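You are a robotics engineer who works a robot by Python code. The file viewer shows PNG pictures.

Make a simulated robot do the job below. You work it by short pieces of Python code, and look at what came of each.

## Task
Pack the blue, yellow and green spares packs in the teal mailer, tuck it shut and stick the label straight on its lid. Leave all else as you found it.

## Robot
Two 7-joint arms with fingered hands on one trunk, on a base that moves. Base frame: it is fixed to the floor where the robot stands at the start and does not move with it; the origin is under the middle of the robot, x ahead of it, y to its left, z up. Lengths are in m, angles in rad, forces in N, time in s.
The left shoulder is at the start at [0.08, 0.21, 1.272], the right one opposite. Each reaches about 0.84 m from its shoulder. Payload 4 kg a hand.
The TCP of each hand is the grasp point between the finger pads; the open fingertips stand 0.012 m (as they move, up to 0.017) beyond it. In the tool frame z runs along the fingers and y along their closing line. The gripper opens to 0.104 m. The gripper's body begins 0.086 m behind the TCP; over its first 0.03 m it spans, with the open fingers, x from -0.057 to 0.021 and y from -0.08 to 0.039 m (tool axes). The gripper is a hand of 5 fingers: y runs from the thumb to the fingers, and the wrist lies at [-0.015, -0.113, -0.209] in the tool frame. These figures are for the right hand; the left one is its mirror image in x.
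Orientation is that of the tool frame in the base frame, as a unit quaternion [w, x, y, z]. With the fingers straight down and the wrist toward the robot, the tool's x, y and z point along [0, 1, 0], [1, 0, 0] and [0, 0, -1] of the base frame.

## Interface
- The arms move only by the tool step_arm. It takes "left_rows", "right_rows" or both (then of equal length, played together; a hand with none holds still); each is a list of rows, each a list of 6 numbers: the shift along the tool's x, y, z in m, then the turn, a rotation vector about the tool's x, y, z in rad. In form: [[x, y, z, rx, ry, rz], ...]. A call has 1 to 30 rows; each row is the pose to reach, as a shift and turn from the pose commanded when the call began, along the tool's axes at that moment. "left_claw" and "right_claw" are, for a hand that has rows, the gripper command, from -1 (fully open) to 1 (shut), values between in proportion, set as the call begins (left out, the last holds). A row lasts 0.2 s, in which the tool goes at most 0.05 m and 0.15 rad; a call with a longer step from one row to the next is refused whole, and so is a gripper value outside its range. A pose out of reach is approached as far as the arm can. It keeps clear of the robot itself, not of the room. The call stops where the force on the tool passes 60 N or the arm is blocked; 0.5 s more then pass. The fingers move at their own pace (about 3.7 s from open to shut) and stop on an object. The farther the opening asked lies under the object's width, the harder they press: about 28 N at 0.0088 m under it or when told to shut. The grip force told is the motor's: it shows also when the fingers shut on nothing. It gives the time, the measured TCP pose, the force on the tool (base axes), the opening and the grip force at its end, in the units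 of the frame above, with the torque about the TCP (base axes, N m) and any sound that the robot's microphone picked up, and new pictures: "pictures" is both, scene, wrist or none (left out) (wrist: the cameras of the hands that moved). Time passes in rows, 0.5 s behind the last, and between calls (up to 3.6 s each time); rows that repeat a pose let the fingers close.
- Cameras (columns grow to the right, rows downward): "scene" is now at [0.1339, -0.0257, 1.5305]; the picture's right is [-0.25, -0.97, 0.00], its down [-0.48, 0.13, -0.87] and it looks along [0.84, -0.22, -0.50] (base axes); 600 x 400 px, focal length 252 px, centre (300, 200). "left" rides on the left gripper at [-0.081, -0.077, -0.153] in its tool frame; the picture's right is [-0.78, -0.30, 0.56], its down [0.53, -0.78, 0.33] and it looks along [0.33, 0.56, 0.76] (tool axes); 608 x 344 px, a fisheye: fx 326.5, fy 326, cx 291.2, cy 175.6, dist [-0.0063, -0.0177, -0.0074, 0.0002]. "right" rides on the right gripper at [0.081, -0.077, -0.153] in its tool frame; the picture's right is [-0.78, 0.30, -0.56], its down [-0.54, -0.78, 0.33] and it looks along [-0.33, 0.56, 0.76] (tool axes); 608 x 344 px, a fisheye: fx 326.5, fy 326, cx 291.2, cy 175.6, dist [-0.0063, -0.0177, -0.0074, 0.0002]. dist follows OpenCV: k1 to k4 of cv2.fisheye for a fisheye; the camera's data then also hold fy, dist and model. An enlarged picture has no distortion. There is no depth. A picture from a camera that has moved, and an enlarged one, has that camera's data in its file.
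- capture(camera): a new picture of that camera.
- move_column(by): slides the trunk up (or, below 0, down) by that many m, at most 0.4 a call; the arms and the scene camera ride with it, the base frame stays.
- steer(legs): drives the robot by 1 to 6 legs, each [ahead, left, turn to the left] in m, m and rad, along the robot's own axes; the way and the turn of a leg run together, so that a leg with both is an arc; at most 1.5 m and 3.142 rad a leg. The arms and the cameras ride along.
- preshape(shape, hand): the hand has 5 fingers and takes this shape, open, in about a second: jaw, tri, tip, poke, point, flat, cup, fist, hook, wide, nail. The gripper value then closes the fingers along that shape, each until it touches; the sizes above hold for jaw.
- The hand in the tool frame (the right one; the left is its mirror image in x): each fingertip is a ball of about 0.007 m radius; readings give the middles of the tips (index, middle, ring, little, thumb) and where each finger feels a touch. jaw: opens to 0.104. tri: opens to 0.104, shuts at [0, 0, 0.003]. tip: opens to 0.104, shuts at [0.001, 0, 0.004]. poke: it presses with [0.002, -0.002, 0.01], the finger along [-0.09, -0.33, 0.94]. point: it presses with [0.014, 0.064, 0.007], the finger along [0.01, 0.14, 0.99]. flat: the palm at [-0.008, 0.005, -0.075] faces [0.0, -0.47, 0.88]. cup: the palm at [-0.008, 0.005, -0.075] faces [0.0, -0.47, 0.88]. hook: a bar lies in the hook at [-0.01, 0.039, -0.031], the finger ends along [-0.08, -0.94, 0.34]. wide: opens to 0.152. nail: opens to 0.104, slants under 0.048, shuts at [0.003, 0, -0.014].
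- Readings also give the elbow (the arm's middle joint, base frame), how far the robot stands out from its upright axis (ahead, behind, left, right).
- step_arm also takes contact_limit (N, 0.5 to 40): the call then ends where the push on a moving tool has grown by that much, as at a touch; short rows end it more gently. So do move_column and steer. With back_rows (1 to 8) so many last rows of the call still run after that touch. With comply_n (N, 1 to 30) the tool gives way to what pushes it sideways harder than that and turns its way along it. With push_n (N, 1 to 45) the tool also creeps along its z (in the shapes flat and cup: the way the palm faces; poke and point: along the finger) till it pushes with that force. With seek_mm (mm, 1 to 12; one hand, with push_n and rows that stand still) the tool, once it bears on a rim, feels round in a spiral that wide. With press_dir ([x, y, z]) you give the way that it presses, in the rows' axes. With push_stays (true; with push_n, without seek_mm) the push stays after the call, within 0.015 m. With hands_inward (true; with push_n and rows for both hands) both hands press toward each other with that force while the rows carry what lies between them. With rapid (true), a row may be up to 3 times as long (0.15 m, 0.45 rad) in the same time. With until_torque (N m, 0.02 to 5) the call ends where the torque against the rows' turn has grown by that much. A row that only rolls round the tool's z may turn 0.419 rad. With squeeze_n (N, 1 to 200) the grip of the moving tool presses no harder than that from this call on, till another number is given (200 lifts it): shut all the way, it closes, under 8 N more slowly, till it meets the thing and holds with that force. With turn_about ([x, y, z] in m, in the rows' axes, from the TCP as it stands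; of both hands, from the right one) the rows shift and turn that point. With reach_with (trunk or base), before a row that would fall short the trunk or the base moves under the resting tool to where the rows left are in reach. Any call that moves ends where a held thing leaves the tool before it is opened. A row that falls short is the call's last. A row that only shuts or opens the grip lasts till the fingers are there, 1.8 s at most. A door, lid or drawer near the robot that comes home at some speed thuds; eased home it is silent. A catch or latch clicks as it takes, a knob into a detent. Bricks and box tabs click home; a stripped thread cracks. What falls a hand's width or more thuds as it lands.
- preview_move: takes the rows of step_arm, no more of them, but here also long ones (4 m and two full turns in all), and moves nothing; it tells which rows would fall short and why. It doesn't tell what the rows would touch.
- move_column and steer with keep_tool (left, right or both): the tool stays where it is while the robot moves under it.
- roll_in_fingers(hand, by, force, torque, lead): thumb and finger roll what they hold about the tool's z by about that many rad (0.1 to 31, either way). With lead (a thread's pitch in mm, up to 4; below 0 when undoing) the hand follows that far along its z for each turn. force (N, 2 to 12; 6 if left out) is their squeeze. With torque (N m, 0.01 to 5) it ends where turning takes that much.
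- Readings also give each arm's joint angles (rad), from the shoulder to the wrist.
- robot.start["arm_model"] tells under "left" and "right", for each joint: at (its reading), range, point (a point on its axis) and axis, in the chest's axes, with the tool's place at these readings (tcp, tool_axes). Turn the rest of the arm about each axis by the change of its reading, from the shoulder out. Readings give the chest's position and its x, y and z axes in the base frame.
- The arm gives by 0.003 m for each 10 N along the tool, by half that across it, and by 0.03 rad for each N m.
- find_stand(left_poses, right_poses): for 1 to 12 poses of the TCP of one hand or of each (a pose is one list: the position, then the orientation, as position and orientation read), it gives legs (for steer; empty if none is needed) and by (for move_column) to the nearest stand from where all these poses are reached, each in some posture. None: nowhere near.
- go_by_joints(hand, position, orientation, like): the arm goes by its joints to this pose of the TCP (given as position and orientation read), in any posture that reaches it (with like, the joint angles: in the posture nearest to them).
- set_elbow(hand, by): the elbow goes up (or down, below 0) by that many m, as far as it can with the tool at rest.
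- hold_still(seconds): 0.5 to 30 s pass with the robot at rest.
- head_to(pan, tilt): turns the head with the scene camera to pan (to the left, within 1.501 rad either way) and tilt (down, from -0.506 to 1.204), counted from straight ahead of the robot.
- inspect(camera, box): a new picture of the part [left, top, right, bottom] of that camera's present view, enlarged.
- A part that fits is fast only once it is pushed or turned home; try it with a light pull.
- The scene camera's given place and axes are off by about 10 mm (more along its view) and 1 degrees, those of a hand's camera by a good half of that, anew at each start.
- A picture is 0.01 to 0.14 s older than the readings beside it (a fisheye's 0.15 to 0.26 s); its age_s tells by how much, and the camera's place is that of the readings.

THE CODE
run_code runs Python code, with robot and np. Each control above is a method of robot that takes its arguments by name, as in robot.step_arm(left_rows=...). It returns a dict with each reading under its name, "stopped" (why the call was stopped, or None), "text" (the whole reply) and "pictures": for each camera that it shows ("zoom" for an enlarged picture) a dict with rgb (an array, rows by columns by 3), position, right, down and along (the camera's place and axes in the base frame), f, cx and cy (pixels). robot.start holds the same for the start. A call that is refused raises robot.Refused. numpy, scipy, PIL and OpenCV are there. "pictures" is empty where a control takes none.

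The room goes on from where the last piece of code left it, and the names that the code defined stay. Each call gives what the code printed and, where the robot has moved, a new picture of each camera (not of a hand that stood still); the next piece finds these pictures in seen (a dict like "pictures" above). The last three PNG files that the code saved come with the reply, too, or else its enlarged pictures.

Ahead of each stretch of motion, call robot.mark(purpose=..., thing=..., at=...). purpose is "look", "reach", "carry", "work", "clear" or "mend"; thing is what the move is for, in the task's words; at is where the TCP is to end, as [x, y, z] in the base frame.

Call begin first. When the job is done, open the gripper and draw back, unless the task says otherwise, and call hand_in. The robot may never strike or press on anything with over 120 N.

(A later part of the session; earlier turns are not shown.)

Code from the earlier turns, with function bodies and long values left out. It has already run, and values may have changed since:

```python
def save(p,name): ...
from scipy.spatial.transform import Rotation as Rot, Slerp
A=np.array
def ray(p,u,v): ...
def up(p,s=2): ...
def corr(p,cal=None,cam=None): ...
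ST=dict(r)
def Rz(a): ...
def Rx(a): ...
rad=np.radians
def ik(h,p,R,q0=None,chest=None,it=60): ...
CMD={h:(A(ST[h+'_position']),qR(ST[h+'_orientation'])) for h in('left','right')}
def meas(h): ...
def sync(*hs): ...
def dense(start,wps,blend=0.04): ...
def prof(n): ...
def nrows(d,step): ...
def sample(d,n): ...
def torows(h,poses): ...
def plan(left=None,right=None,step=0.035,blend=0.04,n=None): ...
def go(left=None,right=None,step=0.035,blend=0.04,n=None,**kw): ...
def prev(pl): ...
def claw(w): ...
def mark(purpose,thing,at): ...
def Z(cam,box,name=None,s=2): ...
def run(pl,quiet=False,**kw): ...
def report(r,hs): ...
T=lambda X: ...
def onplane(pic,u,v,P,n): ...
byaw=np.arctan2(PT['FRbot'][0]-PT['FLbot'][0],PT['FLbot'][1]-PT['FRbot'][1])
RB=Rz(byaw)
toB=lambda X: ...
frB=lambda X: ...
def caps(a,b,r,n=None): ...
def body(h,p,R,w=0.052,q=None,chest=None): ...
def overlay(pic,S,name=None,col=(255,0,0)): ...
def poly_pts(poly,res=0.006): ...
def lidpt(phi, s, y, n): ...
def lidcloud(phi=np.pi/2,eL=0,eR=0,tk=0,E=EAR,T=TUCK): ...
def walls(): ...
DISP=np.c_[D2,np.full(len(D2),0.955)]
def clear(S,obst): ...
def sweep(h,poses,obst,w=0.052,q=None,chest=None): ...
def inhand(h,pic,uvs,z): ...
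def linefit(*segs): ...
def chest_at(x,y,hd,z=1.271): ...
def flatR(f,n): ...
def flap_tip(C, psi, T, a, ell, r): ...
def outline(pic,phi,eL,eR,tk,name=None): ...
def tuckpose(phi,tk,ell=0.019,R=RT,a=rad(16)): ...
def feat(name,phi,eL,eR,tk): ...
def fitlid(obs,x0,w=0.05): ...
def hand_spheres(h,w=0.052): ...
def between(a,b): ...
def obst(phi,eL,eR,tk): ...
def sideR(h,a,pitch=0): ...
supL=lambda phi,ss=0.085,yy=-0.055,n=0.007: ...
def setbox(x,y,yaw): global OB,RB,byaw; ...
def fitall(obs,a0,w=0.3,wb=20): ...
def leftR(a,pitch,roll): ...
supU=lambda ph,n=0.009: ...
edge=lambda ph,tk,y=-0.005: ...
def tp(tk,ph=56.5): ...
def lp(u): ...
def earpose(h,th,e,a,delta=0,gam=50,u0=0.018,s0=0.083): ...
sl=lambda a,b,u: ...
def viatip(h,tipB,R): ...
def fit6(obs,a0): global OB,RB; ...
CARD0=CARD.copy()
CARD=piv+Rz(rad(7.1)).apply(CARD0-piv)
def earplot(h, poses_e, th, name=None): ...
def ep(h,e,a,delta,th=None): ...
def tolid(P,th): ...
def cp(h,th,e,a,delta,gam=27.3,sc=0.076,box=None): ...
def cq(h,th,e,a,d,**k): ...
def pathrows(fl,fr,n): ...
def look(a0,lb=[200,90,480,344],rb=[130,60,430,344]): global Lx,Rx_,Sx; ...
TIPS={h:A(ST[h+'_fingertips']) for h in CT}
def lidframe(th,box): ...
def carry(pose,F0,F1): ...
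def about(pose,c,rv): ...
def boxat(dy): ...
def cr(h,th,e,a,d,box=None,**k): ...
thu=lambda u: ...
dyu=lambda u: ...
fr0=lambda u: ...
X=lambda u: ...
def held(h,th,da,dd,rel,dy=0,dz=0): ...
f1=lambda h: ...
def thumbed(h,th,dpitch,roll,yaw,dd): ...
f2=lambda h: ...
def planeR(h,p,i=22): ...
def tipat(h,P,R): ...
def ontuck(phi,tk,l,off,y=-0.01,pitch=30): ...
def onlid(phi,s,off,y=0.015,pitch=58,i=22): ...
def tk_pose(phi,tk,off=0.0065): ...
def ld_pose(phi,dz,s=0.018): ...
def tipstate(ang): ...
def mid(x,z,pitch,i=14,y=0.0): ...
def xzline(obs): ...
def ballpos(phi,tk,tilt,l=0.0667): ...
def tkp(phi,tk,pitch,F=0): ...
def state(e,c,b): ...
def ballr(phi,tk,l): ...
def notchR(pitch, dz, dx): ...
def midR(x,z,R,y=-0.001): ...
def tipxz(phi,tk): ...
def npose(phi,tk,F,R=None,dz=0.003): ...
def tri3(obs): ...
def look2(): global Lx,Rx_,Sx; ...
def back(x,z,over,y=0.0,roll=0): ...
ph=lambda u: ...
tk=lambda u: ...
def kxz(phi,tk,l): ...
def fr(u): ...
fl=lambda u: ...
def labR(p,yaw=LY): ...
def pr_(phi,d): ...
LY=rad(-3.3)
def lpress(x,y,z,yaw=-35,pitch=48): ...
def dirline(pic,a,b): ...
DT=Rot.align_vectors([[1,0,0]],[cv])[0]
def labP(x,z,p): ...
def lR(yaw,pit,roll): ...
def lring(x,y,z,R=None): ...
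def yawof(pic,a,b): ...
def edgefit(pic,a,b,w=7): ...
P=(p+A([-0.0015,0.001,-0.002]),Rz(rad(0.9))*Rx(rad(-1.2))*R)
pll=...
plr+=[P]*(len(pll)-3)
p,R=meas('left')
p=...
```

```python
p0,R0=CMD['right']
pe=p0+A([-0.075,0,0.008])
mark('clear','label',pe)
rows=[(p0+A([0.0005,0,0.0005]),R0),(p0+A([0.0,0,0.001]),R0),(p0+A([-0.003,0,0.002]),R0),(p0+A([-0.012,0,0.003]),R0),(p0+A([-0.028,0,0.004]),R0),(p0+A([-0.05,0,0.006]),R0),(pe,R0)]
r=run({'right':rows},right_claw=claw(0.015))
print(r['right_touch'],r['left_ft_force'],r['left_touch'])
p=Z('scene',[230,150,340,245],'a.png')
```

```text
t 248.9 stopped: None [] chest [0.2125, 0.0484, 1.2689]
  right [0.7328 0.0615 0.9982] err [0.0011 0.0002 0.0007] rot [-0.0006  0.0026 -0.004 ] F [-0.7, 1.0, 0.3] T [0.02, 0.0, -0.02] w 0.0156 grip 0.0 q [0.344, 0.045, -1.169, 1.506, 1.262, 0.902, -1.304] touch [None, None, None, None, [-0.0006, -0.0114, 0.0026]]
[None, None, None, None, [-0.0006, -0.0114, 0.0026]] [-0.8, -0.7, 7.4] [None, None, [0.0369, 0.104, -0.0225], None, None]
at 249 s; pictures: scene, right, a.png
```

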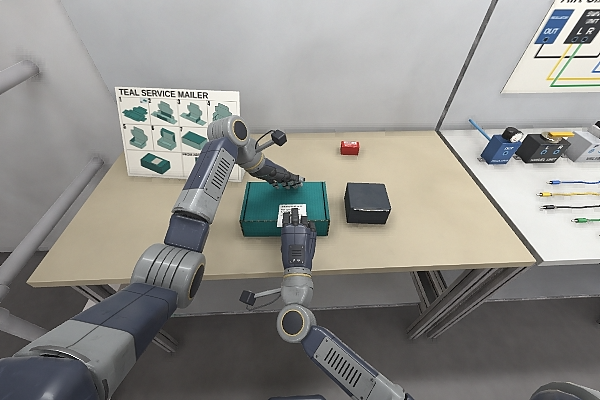

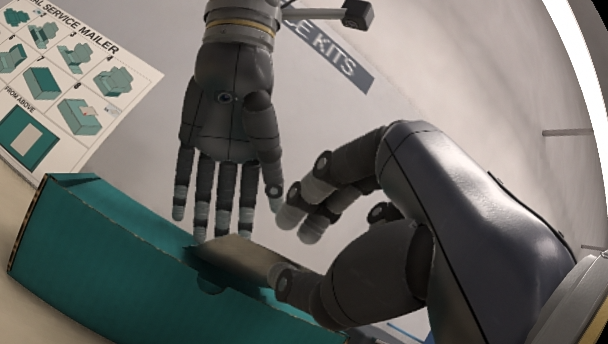

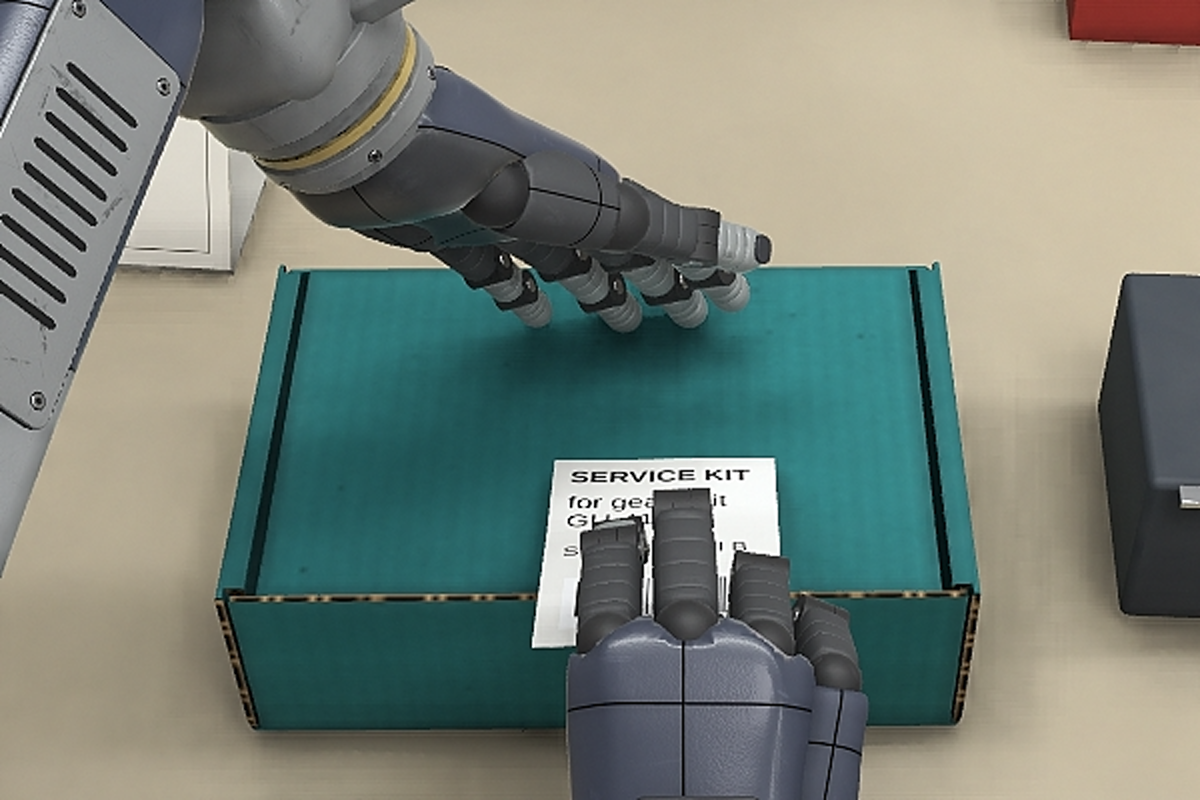

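```python
pr=Z('right',[170,170,360,330],'r.png')
r=robot.capture(camera='left');save(up(r['pictures']['left'],2),'left.png')
pc=Z('right',[40,80,130,150],'c.png')
print(ST['text'])
```

```text
t: 248.9
left_position: [0.7958, 0.0775, 0.9929]
left_orientation: [-0.038, 0.78, 0.547, -0.301]
left_ft_force: [-0.8, -0.7, 7.4]
left_wrist_torque: [-0.06, -0.81, -0.04]
left_gripper_width: 0.0961
left_finger_force: 0.1
left_shape: flat
left_fingertips: [[-0.0123, 0.0961, -0.0253], [0.0107, 0.1063, -0.0206], [0.0325, 0.0978, -0.0234], [0.0549, 0.0755, -0.0358], [-0.0408, 0.0566, -0.0473]]
left_touch: [-, -, [0.0369, 0.104, -0.0225], -, -]
left_joint angles: [-0.052, 1.04, -0.257, 0.829, 0.668, -1.628, 0.091]
left_elbow: [0.5325, 0.2587, 1.1042]
right_position: [0.7328, 0.0615, 0.9982]
right_orientation: [0.389, 0.594, 0.586, 0.39]
right_ft_force: [-0.7, 1.0, 0.3]
right_wrist_torque: [0.02, 0.0, -0.02]
right_gripper_width: 0.0156
right_finger_force: 0.0
right_shape: tri
right_fingertips: [[0.009, 0.0135, 0.0044], [-0.0088, 0.0144, 0.0036], [-0.0248, -0.0067, -0.0547], [-0.0359, -0.0083, -0.0618], [0.0, -0.0176, 0.0029]]
right_touch: [-, -, -, -, [-0.0006, -0.0114, 0.0026]]
right_joint angles: [0.344, 0.045, -1.169, 1.506, 1.262, 0.902, -1.304]
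right_elbow: [0.2958, -0.178, 0.9715]
right joints allow a turn about the tool's z of: [1.745, -4.189]
trunk travel left (down, up): [-0.645, 0.195]
robot x, y, heading: [0.2111, 0.0472, 0.03]
stands out: [0.695, 0.27, 0.278, 0.294]
chest position: [0.2125, 0.0484, 1.2689]
chest axes: [[0.9996, 0.029, -0.0015], [-0.029, 0.9996, -0.0001], [0.0015, 0.0001, 1.0]]
head pan, tilt: [-0.051, 0.799]
at 249 s; pictures: r.png, left.png, c.png
```

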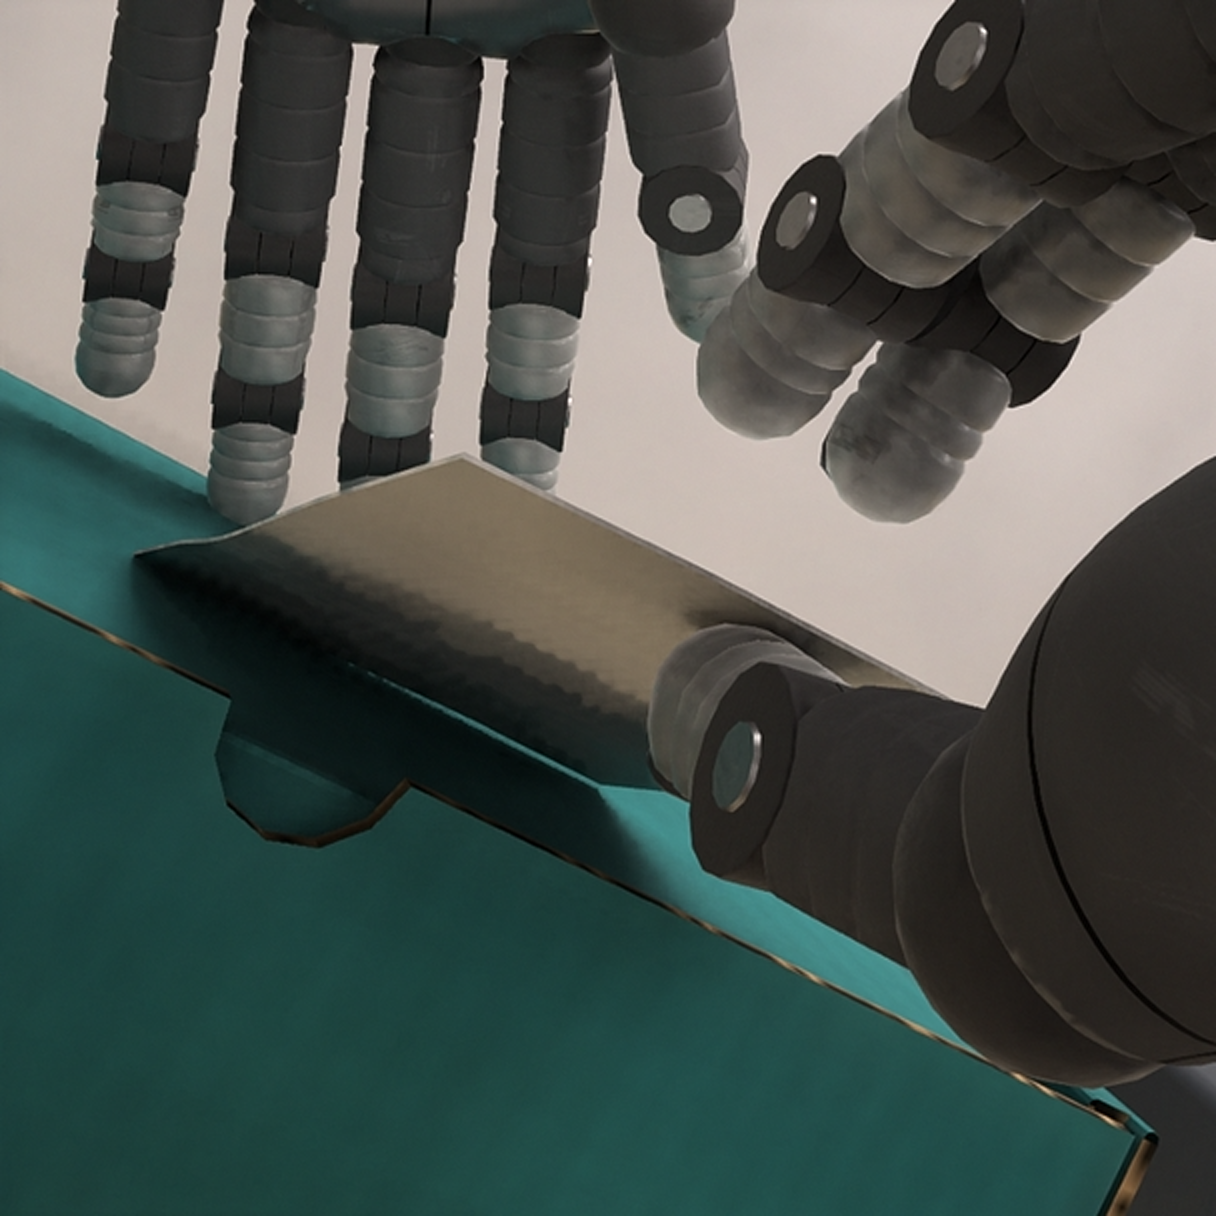

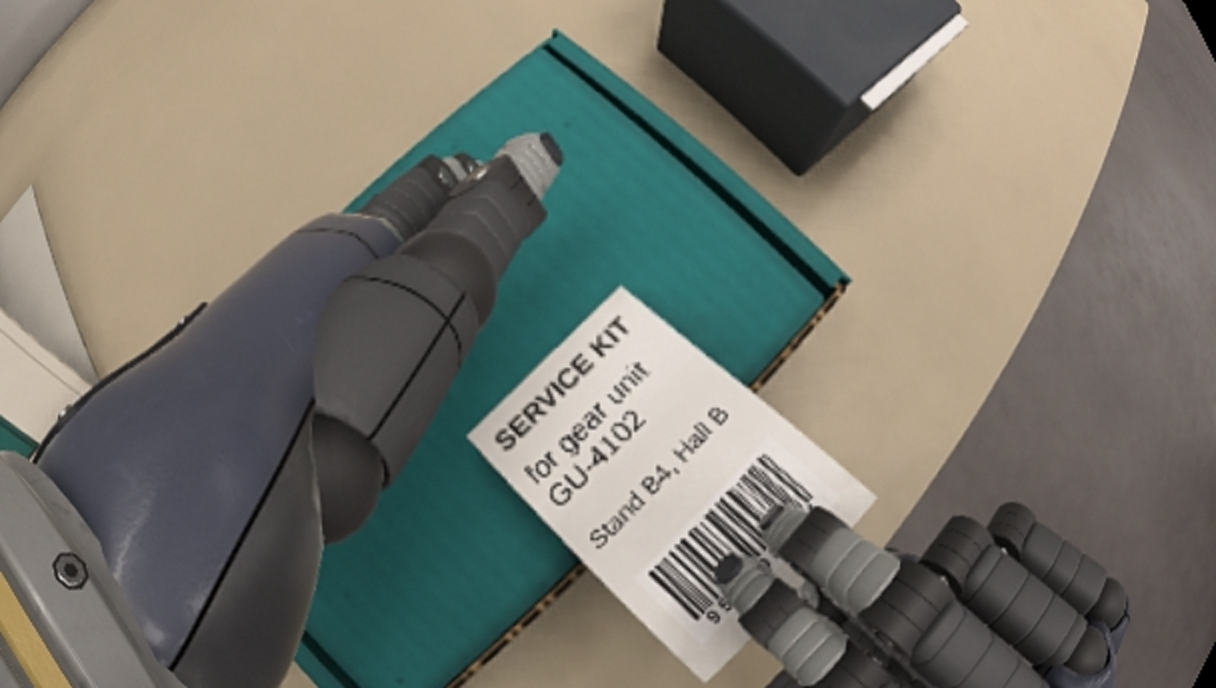

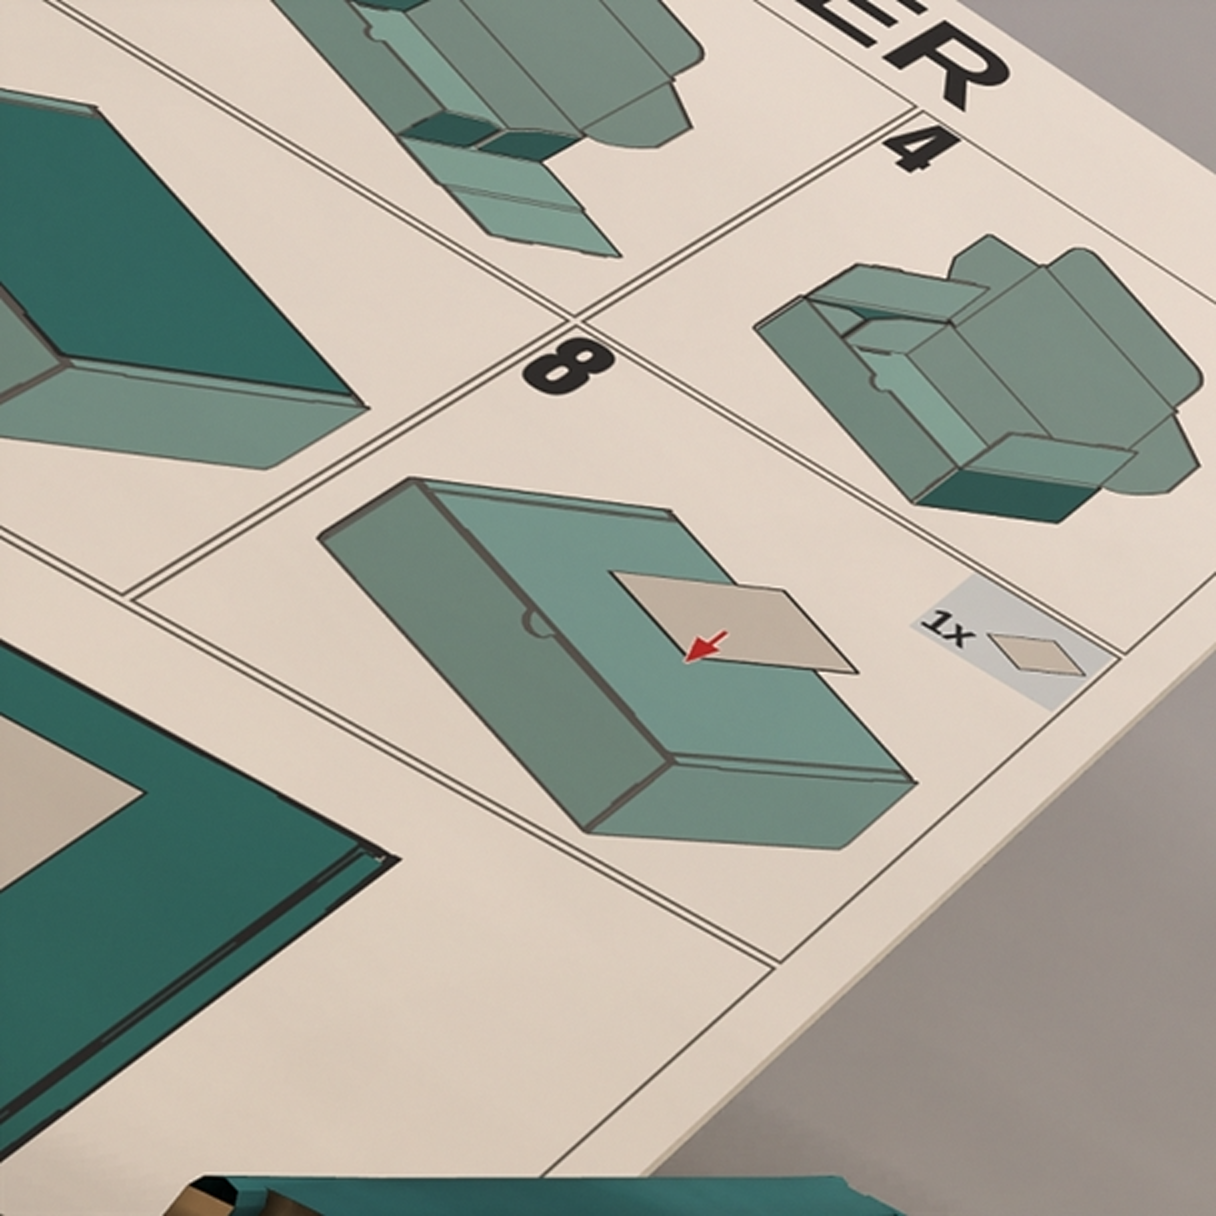

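```python
pl_=Z('left',[215,130,455,344],'l.png')
ps=Z('scene',[262,192,322,237],'s.png')
```

```text
at 249 s; pictures: l.png, s.png
```

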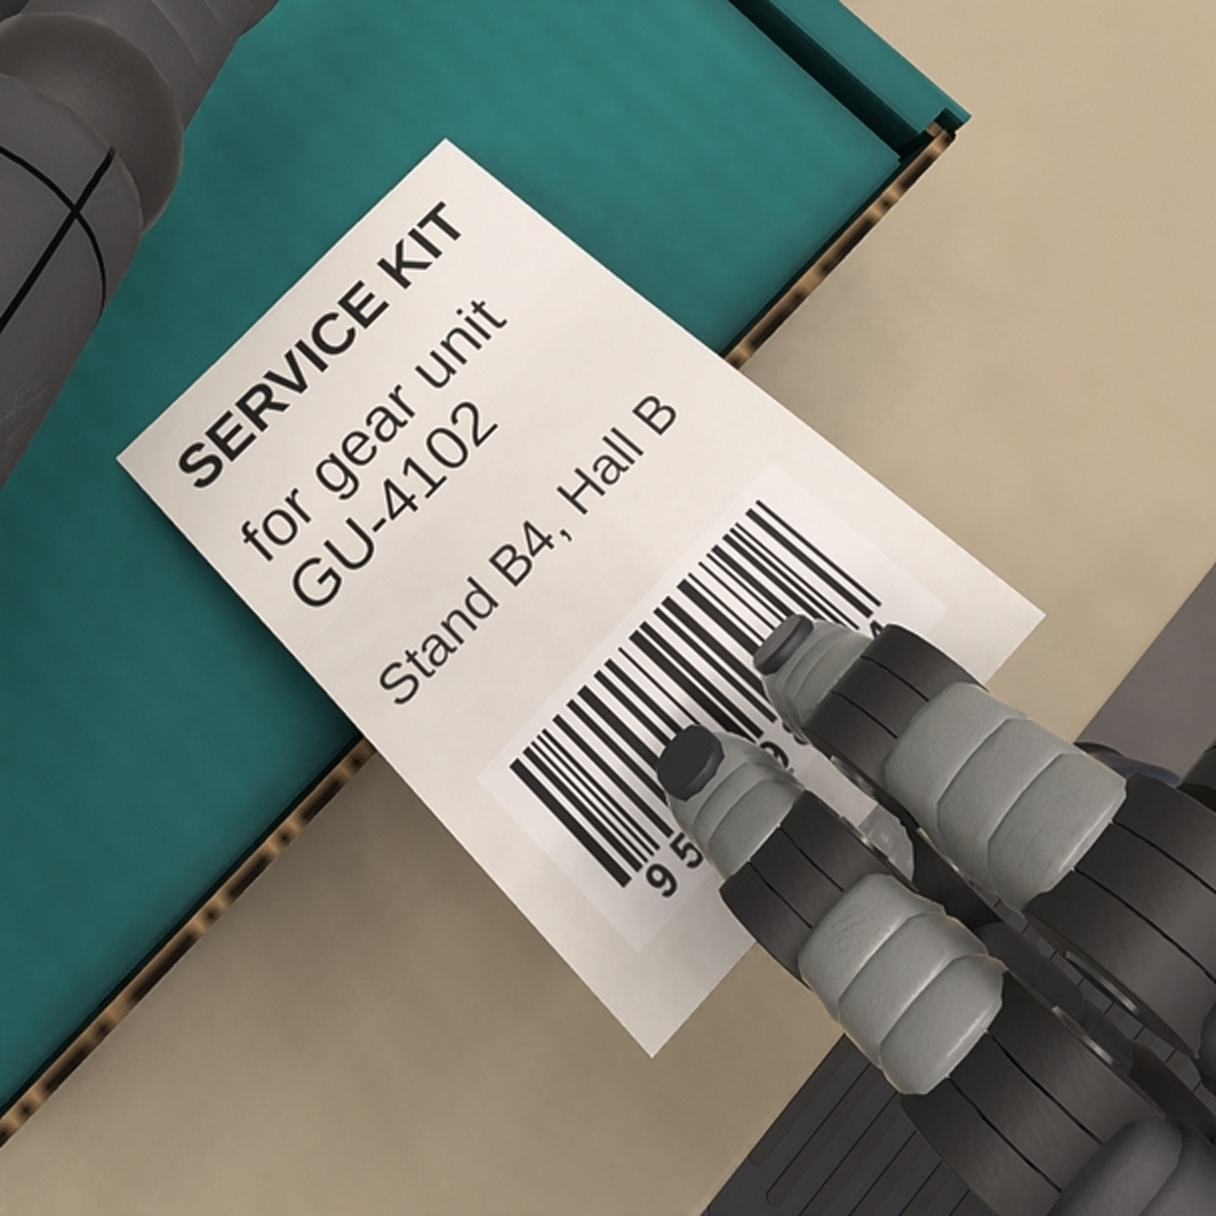

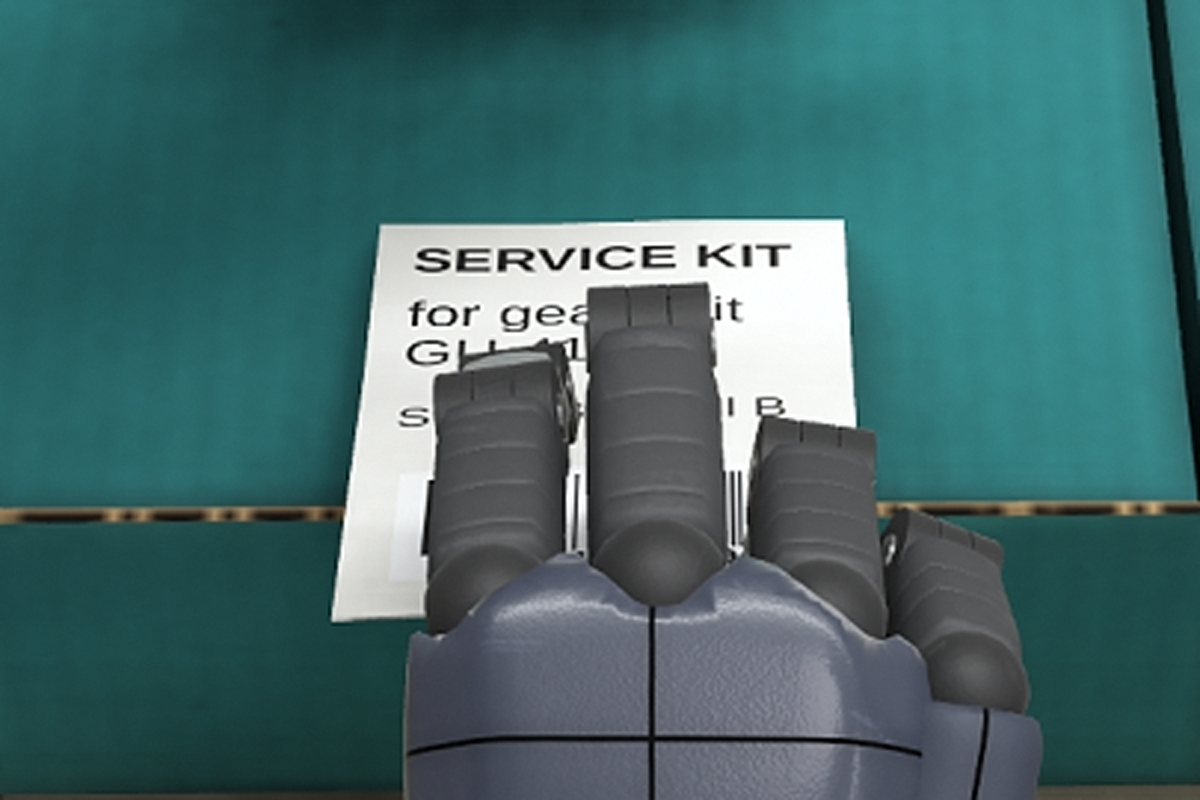

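```python
obs={'farL':[(pl_,117,458),(ps,380,224),(pr,134,554)],'farR':[(pl_,446,138),(ps,844,219),(pr,600,785)],'nearL':[(pl_,653,1057),(ps,332,620),(pr,465,455)]}
for k,o in obs.items():
    x,e=tri3(o);print(k,toB(x),e, toB(tri3(o[:2])[0]))
pR,RR=meas('right');print('tcp',toB(pR))
print('thumb',toB(pR+RR.apply(ST['right_fingertips'][4])),'touch',toB(pR+RR.apply(ST['right_touch'][4])))
for i in(0,1):print(toB(pR+RR.apply(ST['right_fingertips'][i])))
print('cam',toB(corr(pr)['position']))
# left edge profile from right camera on plane y_B=const
c=corr(pr)
for u,v in[(134,554),(175,543),(215,540),(250,527),(300,508),(380,482),(465,455)]:
    o,d=ray(c,u,v);o=toB(o);d=RB.inv().apply(d);print((u,v),o+d*(0.0165-o[1])/d[1])
print(RR.inv().apply(tri3(obs['nearL'])[0]-pR))
```

```text
farL [-0.0961  0.0158  0.0745] [0.0004, 0.0012, 0.0011] [-0.0956  0.0164  0.0737]
farR [-0.0962 -0.0601  0.0752] [0.0004, 0.0008, 0.0009] [-0.0958 -0.0597  0.0749]
nearL [-0.2041  0.016   0.1098] [0.0005, 0.0011, 0.0014] [-0.2038  0.0167  0.1092]
tcp [-0.1939 -0.0202  0.1192]
thumb [-0.1982 -0.0201  0.1019] touch [-0.196  -0.0207  0.1077]
[-0.1845 -0.0113  0.13  ]
[-0.185  -0.0291  0.131 ]
cam [-0.3552  0.0597  0.1145]
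(134, 554) [-0.1068  0.0165  0.0761]
(175, 543) [-0.1263  0.0165  0.0823]
(215, 540) [-0.1451  0.0165  0.0871]
(250, 527) [-0.1568  0.0165  0.0914]
(300, 508) [-0.1715  0.0165  0.0968]
(380, 482) [-0.1923  0.0165  0.104 ]
(465, 455) [-0.2104  0.0165  0.1101]
[ 0.0361 -0.013  -0.0057]
at 249 s; pictures: none, as the robot has not moved
```

```python
p0,R0=CMD['right']
mark('mend','label',p0)
L=[lring(-0.033,-0.006,z) for z in(0.082,0.095,0.107,0.115,0.118)]
r=run({'left':L,'right':[(p0,R0)]*5},right_claw=1,squeeze_n=8)
print(r['right_touch'],r['right_fingertips'])
pr=Z('right',[170,170,360,330],'r.png')
pl_=Z('left',[215,130,455,344],'l.png')
ps=Z('scene',[262,192,322,237],'s.png')
```

```text
t 250.4 stopped: None [] chest [0.2143, 0.0476, 1.2704]
  left [0.7921 0.0794 1.0325] err [-0.0029  0.001  -0.    ] rot [-0.0007  0.0026 -0.0016] F [0.4, -0.5, -0.6] T [-0.01, 0.03, 0.01] w 0.0961 grip 0.0 q [-0.058, 1.11, -0.243, 0.836, 0.677, -1.726, 0.143] touch None
  right [0.7333 0.0616 0.9982] err [0.0016 0.0003 0.0007] rot [-0.0006  0.0026 -0.004 ] F [0.3, -0.3, -0.3] T [-0.01, -0.01, 0.01] w 0.004 grip 7.8 q [0.346, 0.044, -1.171, 1.508, 1.258, 0.902, -1.304] touch [[0.009, -0.0009, 0.0024], [-0.008, -0.0027, 0.0023], None, None, [0.0003, -0.0023, 0.0019]]
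[[0.009, -0.0009, 0.0024], [-0.008, -0.0027, 0.0023], None, None, [0.0003, -0.0023, 0.0019]] [[0.008, 0.0037, 0.003], [-0.0085, 0.001, 0.0031], [-0.0256, -0.007, -0.0606], [-0.0356, -0.0068, -0.0666], [0.0009, -0.0089, 0.0018]]
at 250 s; pictures: scene, right, left, r.png, l.png, s.png
```

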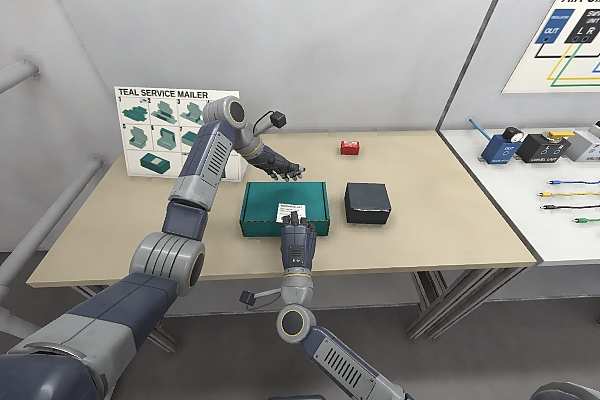

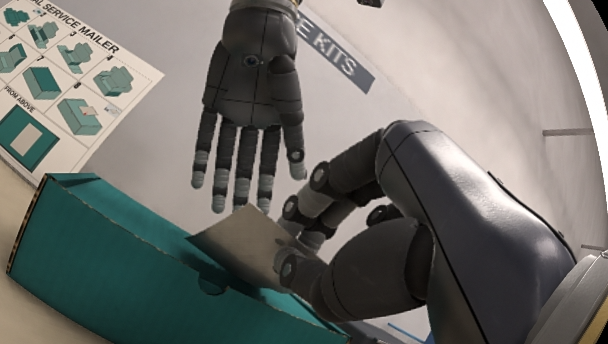

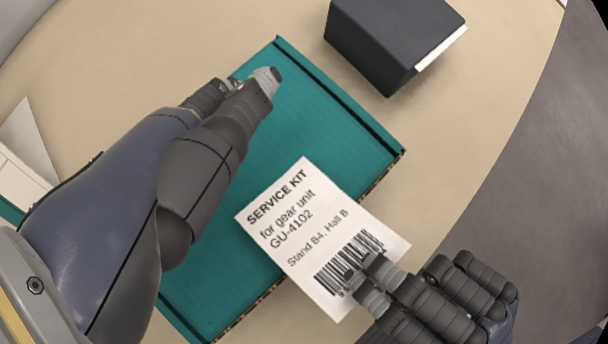

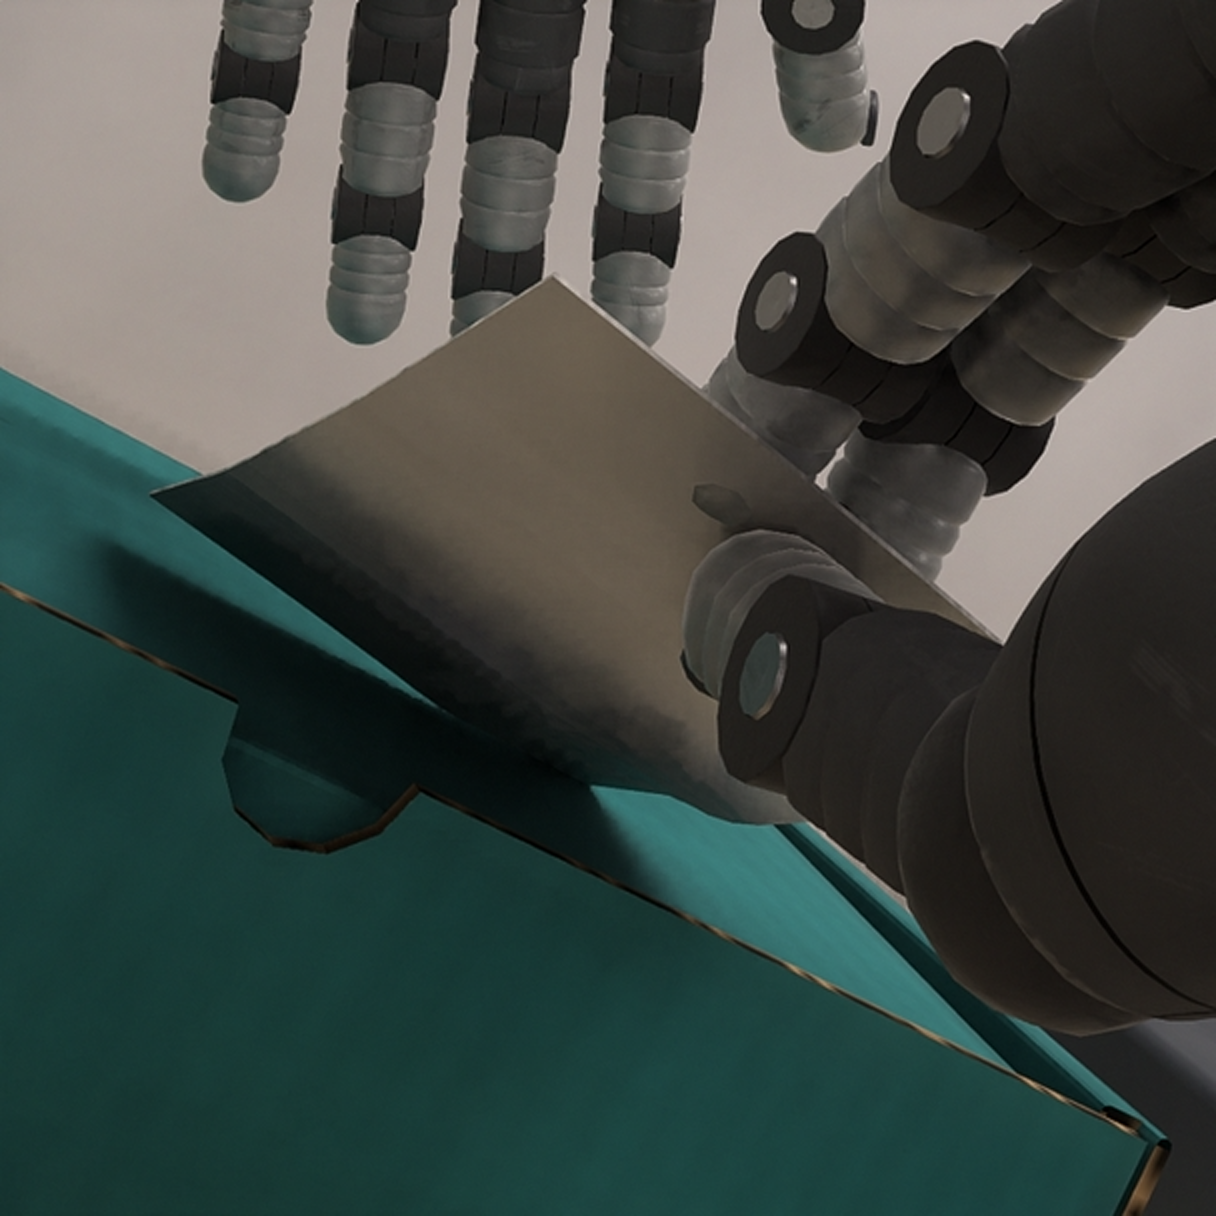

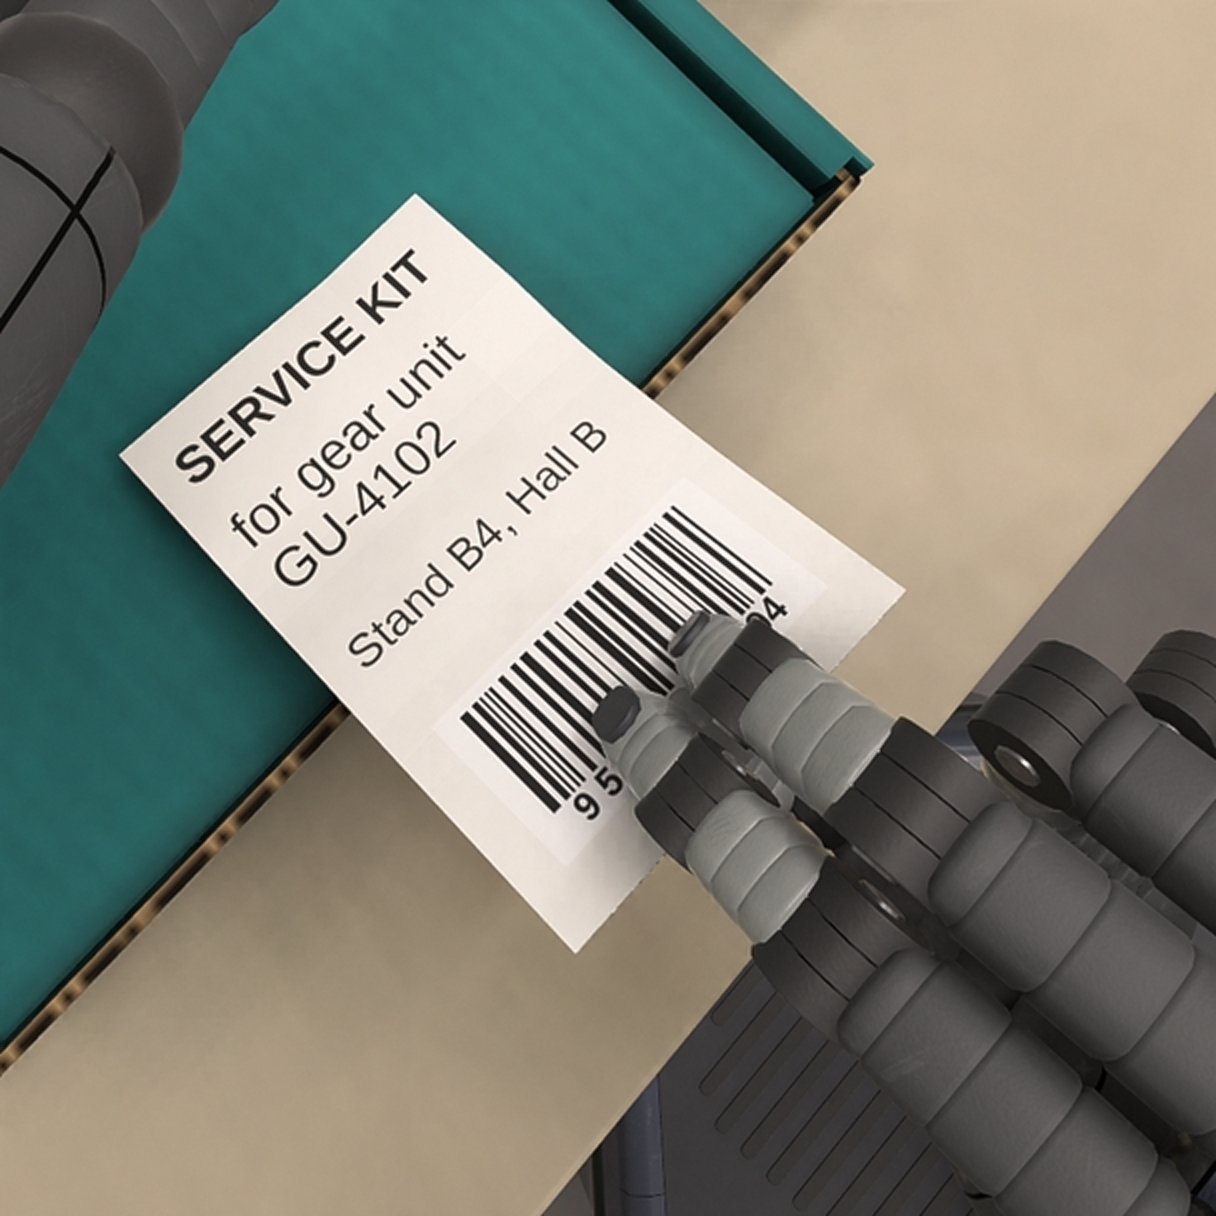

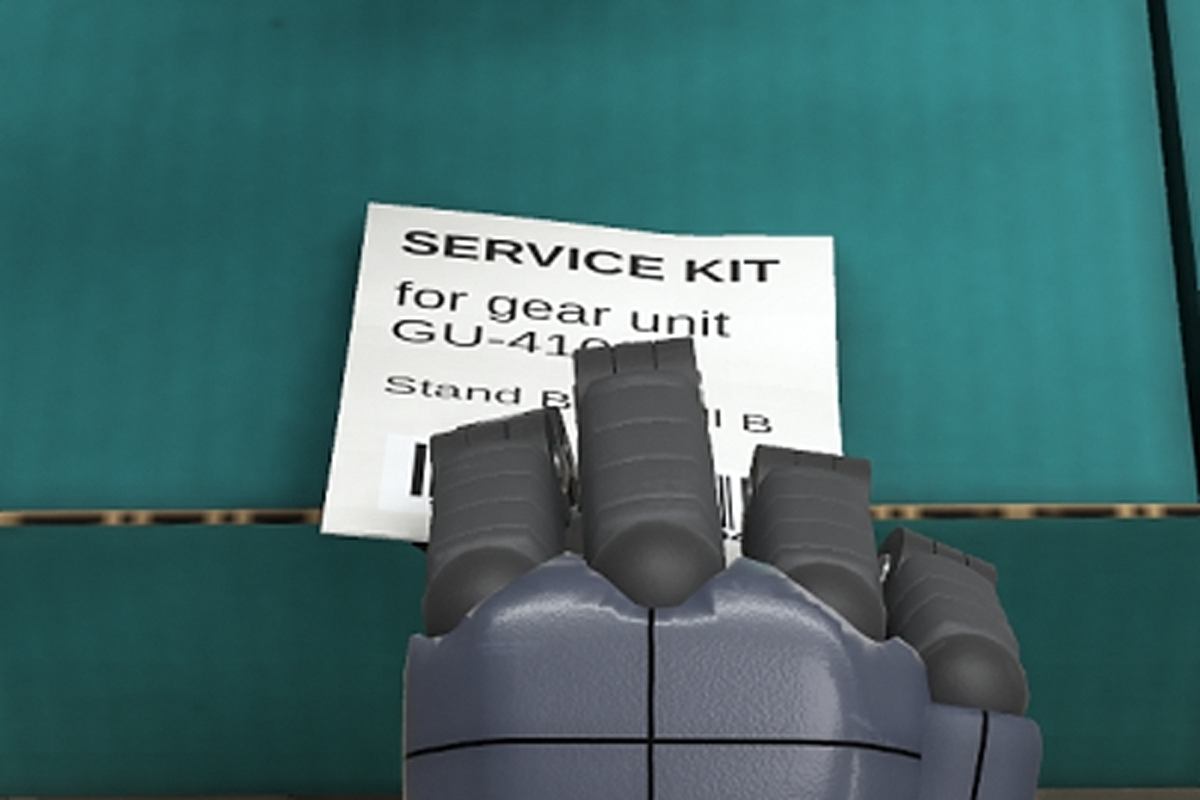

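```python
obs={'farL':[(pl_,120,455),(ps,368,202),(pr,150,493)],'farR':[(pl_,415,194),(ps,833,236)],'nearL':[(pl_,576,953),(ps,321,533),(pr,554,274)]}
C={}
for k,o in obs.items():
    x,e=tri3(o);C[k]=toB(tri3(o[:2])[0]);print(k,toB(x),e,C[k])
o,d=ray(corr(pl_),906,590);o=toB(o);d=RB.inv().apply(d);d/=np.linalg.norm(d)
# nearR: on that ray, and on the near edge seen from right cam
c=corr(pr);o2,d2=ray(c,554,274);_,d3=ray(c,1000,640);nrm=RB.inv().apply(np.cross(d2,d3));o2=toB(o2)
C['nearR']=o+d*((o2-o)@nrm)/(d@nrm);print('nearR',C['nearR'],np.linalg.norm(C['nearR']-C['nearL']))
w=C['nearL']-C['nearR'];print('roll',np.degrees(np.arctan2(w[2],w[1])),'yaw',np.degrees(np.arctan2(-w[0],w[1])))
a=C['farL']-C['nearL'];print('left edge',a,np.linalg.norm(a),np.degrees(np.arctan2(a[1],a[0])),np.degrees(np.arctan2(-a[2],a[0])), a@w/np.linalg.norm(a)/np.linalg.norm(w))
print(DT.as_rotvec(),LY,byaw)
pz=Z('scene',[230,150,340,245],'a.png')
```

```text
farL [-0.0965  0.0183  0.0819] [0.0011, 0.001, 0.001] [-0.0953  0.0189  0.0791]
farR [-0.0977 -0.057   0.0727] [0.0005, 0.0005] [-0.0977 -0.057   0.0727]
nearL [-0.2007  0.017   0.1263] [0.001, 0.0009, 0.0016] [-0.2002  0.0178  0.1253]
nearR [-0.2029 -0.057   0.1171] 0.07526504218026274
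roll 6.26551714740288 yaw -2.0485119895392367
left edge [ 0.1049  0.0011 -0.0462] 0.11465078184483117 0.6199272863462528 23.738003978902118 -0.001539858435235964
[ 0.     -0.005   0.0336] -0.05759586531581287 -0.002617993877991494
at 250 s; pictures: a.png
```

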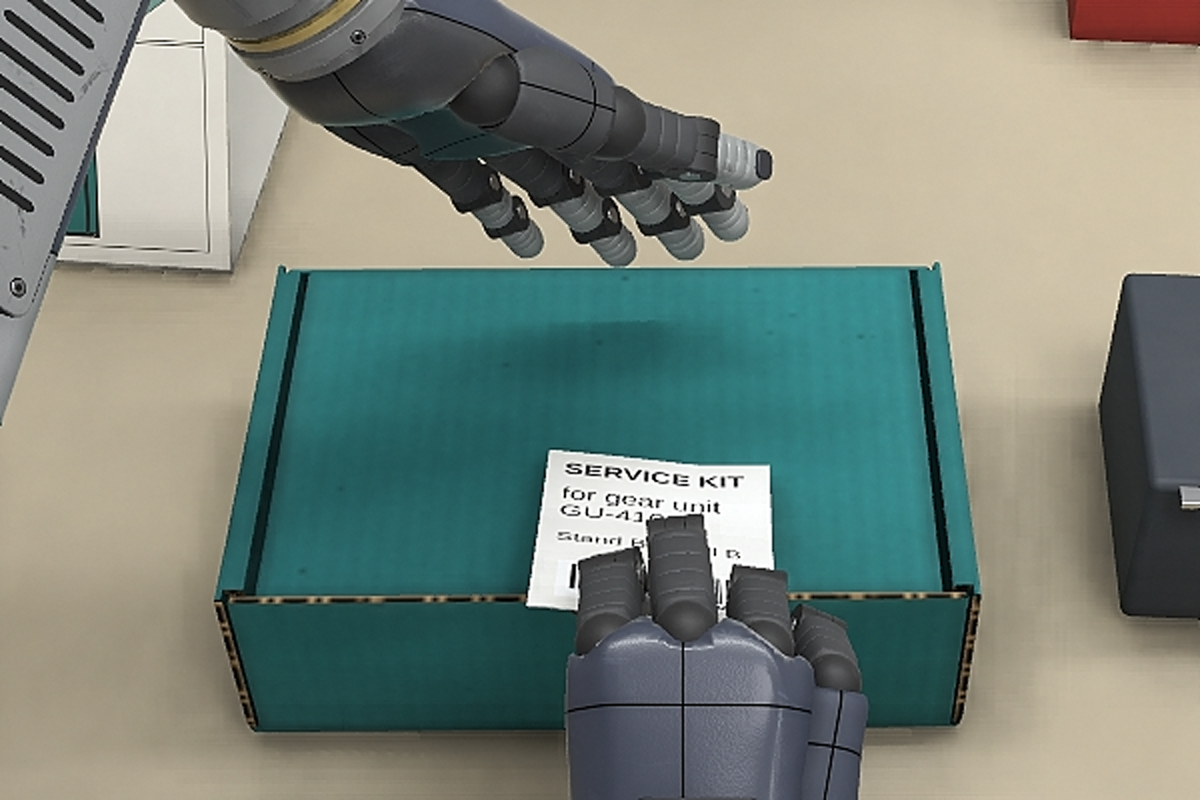

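```python
DT=DT*Rot.from_rotvec([0,0,rad(-6.8)])
def labP(x,z,p):return frB([x,-0.0208,z]),labR(p,byaw)*DT
e=labP(-0.1215,0.125,23)
mark('mend','label',e[0])
r=go(right=[labP(-0.192,0.138,23),labP(-0.125,0.136,23),e],step=0.014,blend=0.015)
pr=Z('right',[170,150,360,320],'r.png')
pl_=Z('left',[170,90,410,304],'l.png')
ps=Z('scene',[262,178,322,223],'s.png')
```

```text
t 253.4 stopped: None [] chest [0.2148, 0.0475, 1.2705]
  right [0.8067 0.0617 1.0041] err [0.0015 0.001  0.0001] rot [-0.0032 -0.002   0.0002] F [0.3, 0.1, -0.2] T [0.0, 0.01, -0.02] w 0.0022 grip 7.7 q [0.244, 0.326, -1.131, 1.365, 1.492, 0.878, -1.367] touch [[0.0092, -0.0027, 0.0035], [-0.0094, -0.003, 0.0024], None, None, [-0.0003, -0.0032, 0.0019]]
at 253 s; pictures: scene, right, r.png, l.png, s.png
```

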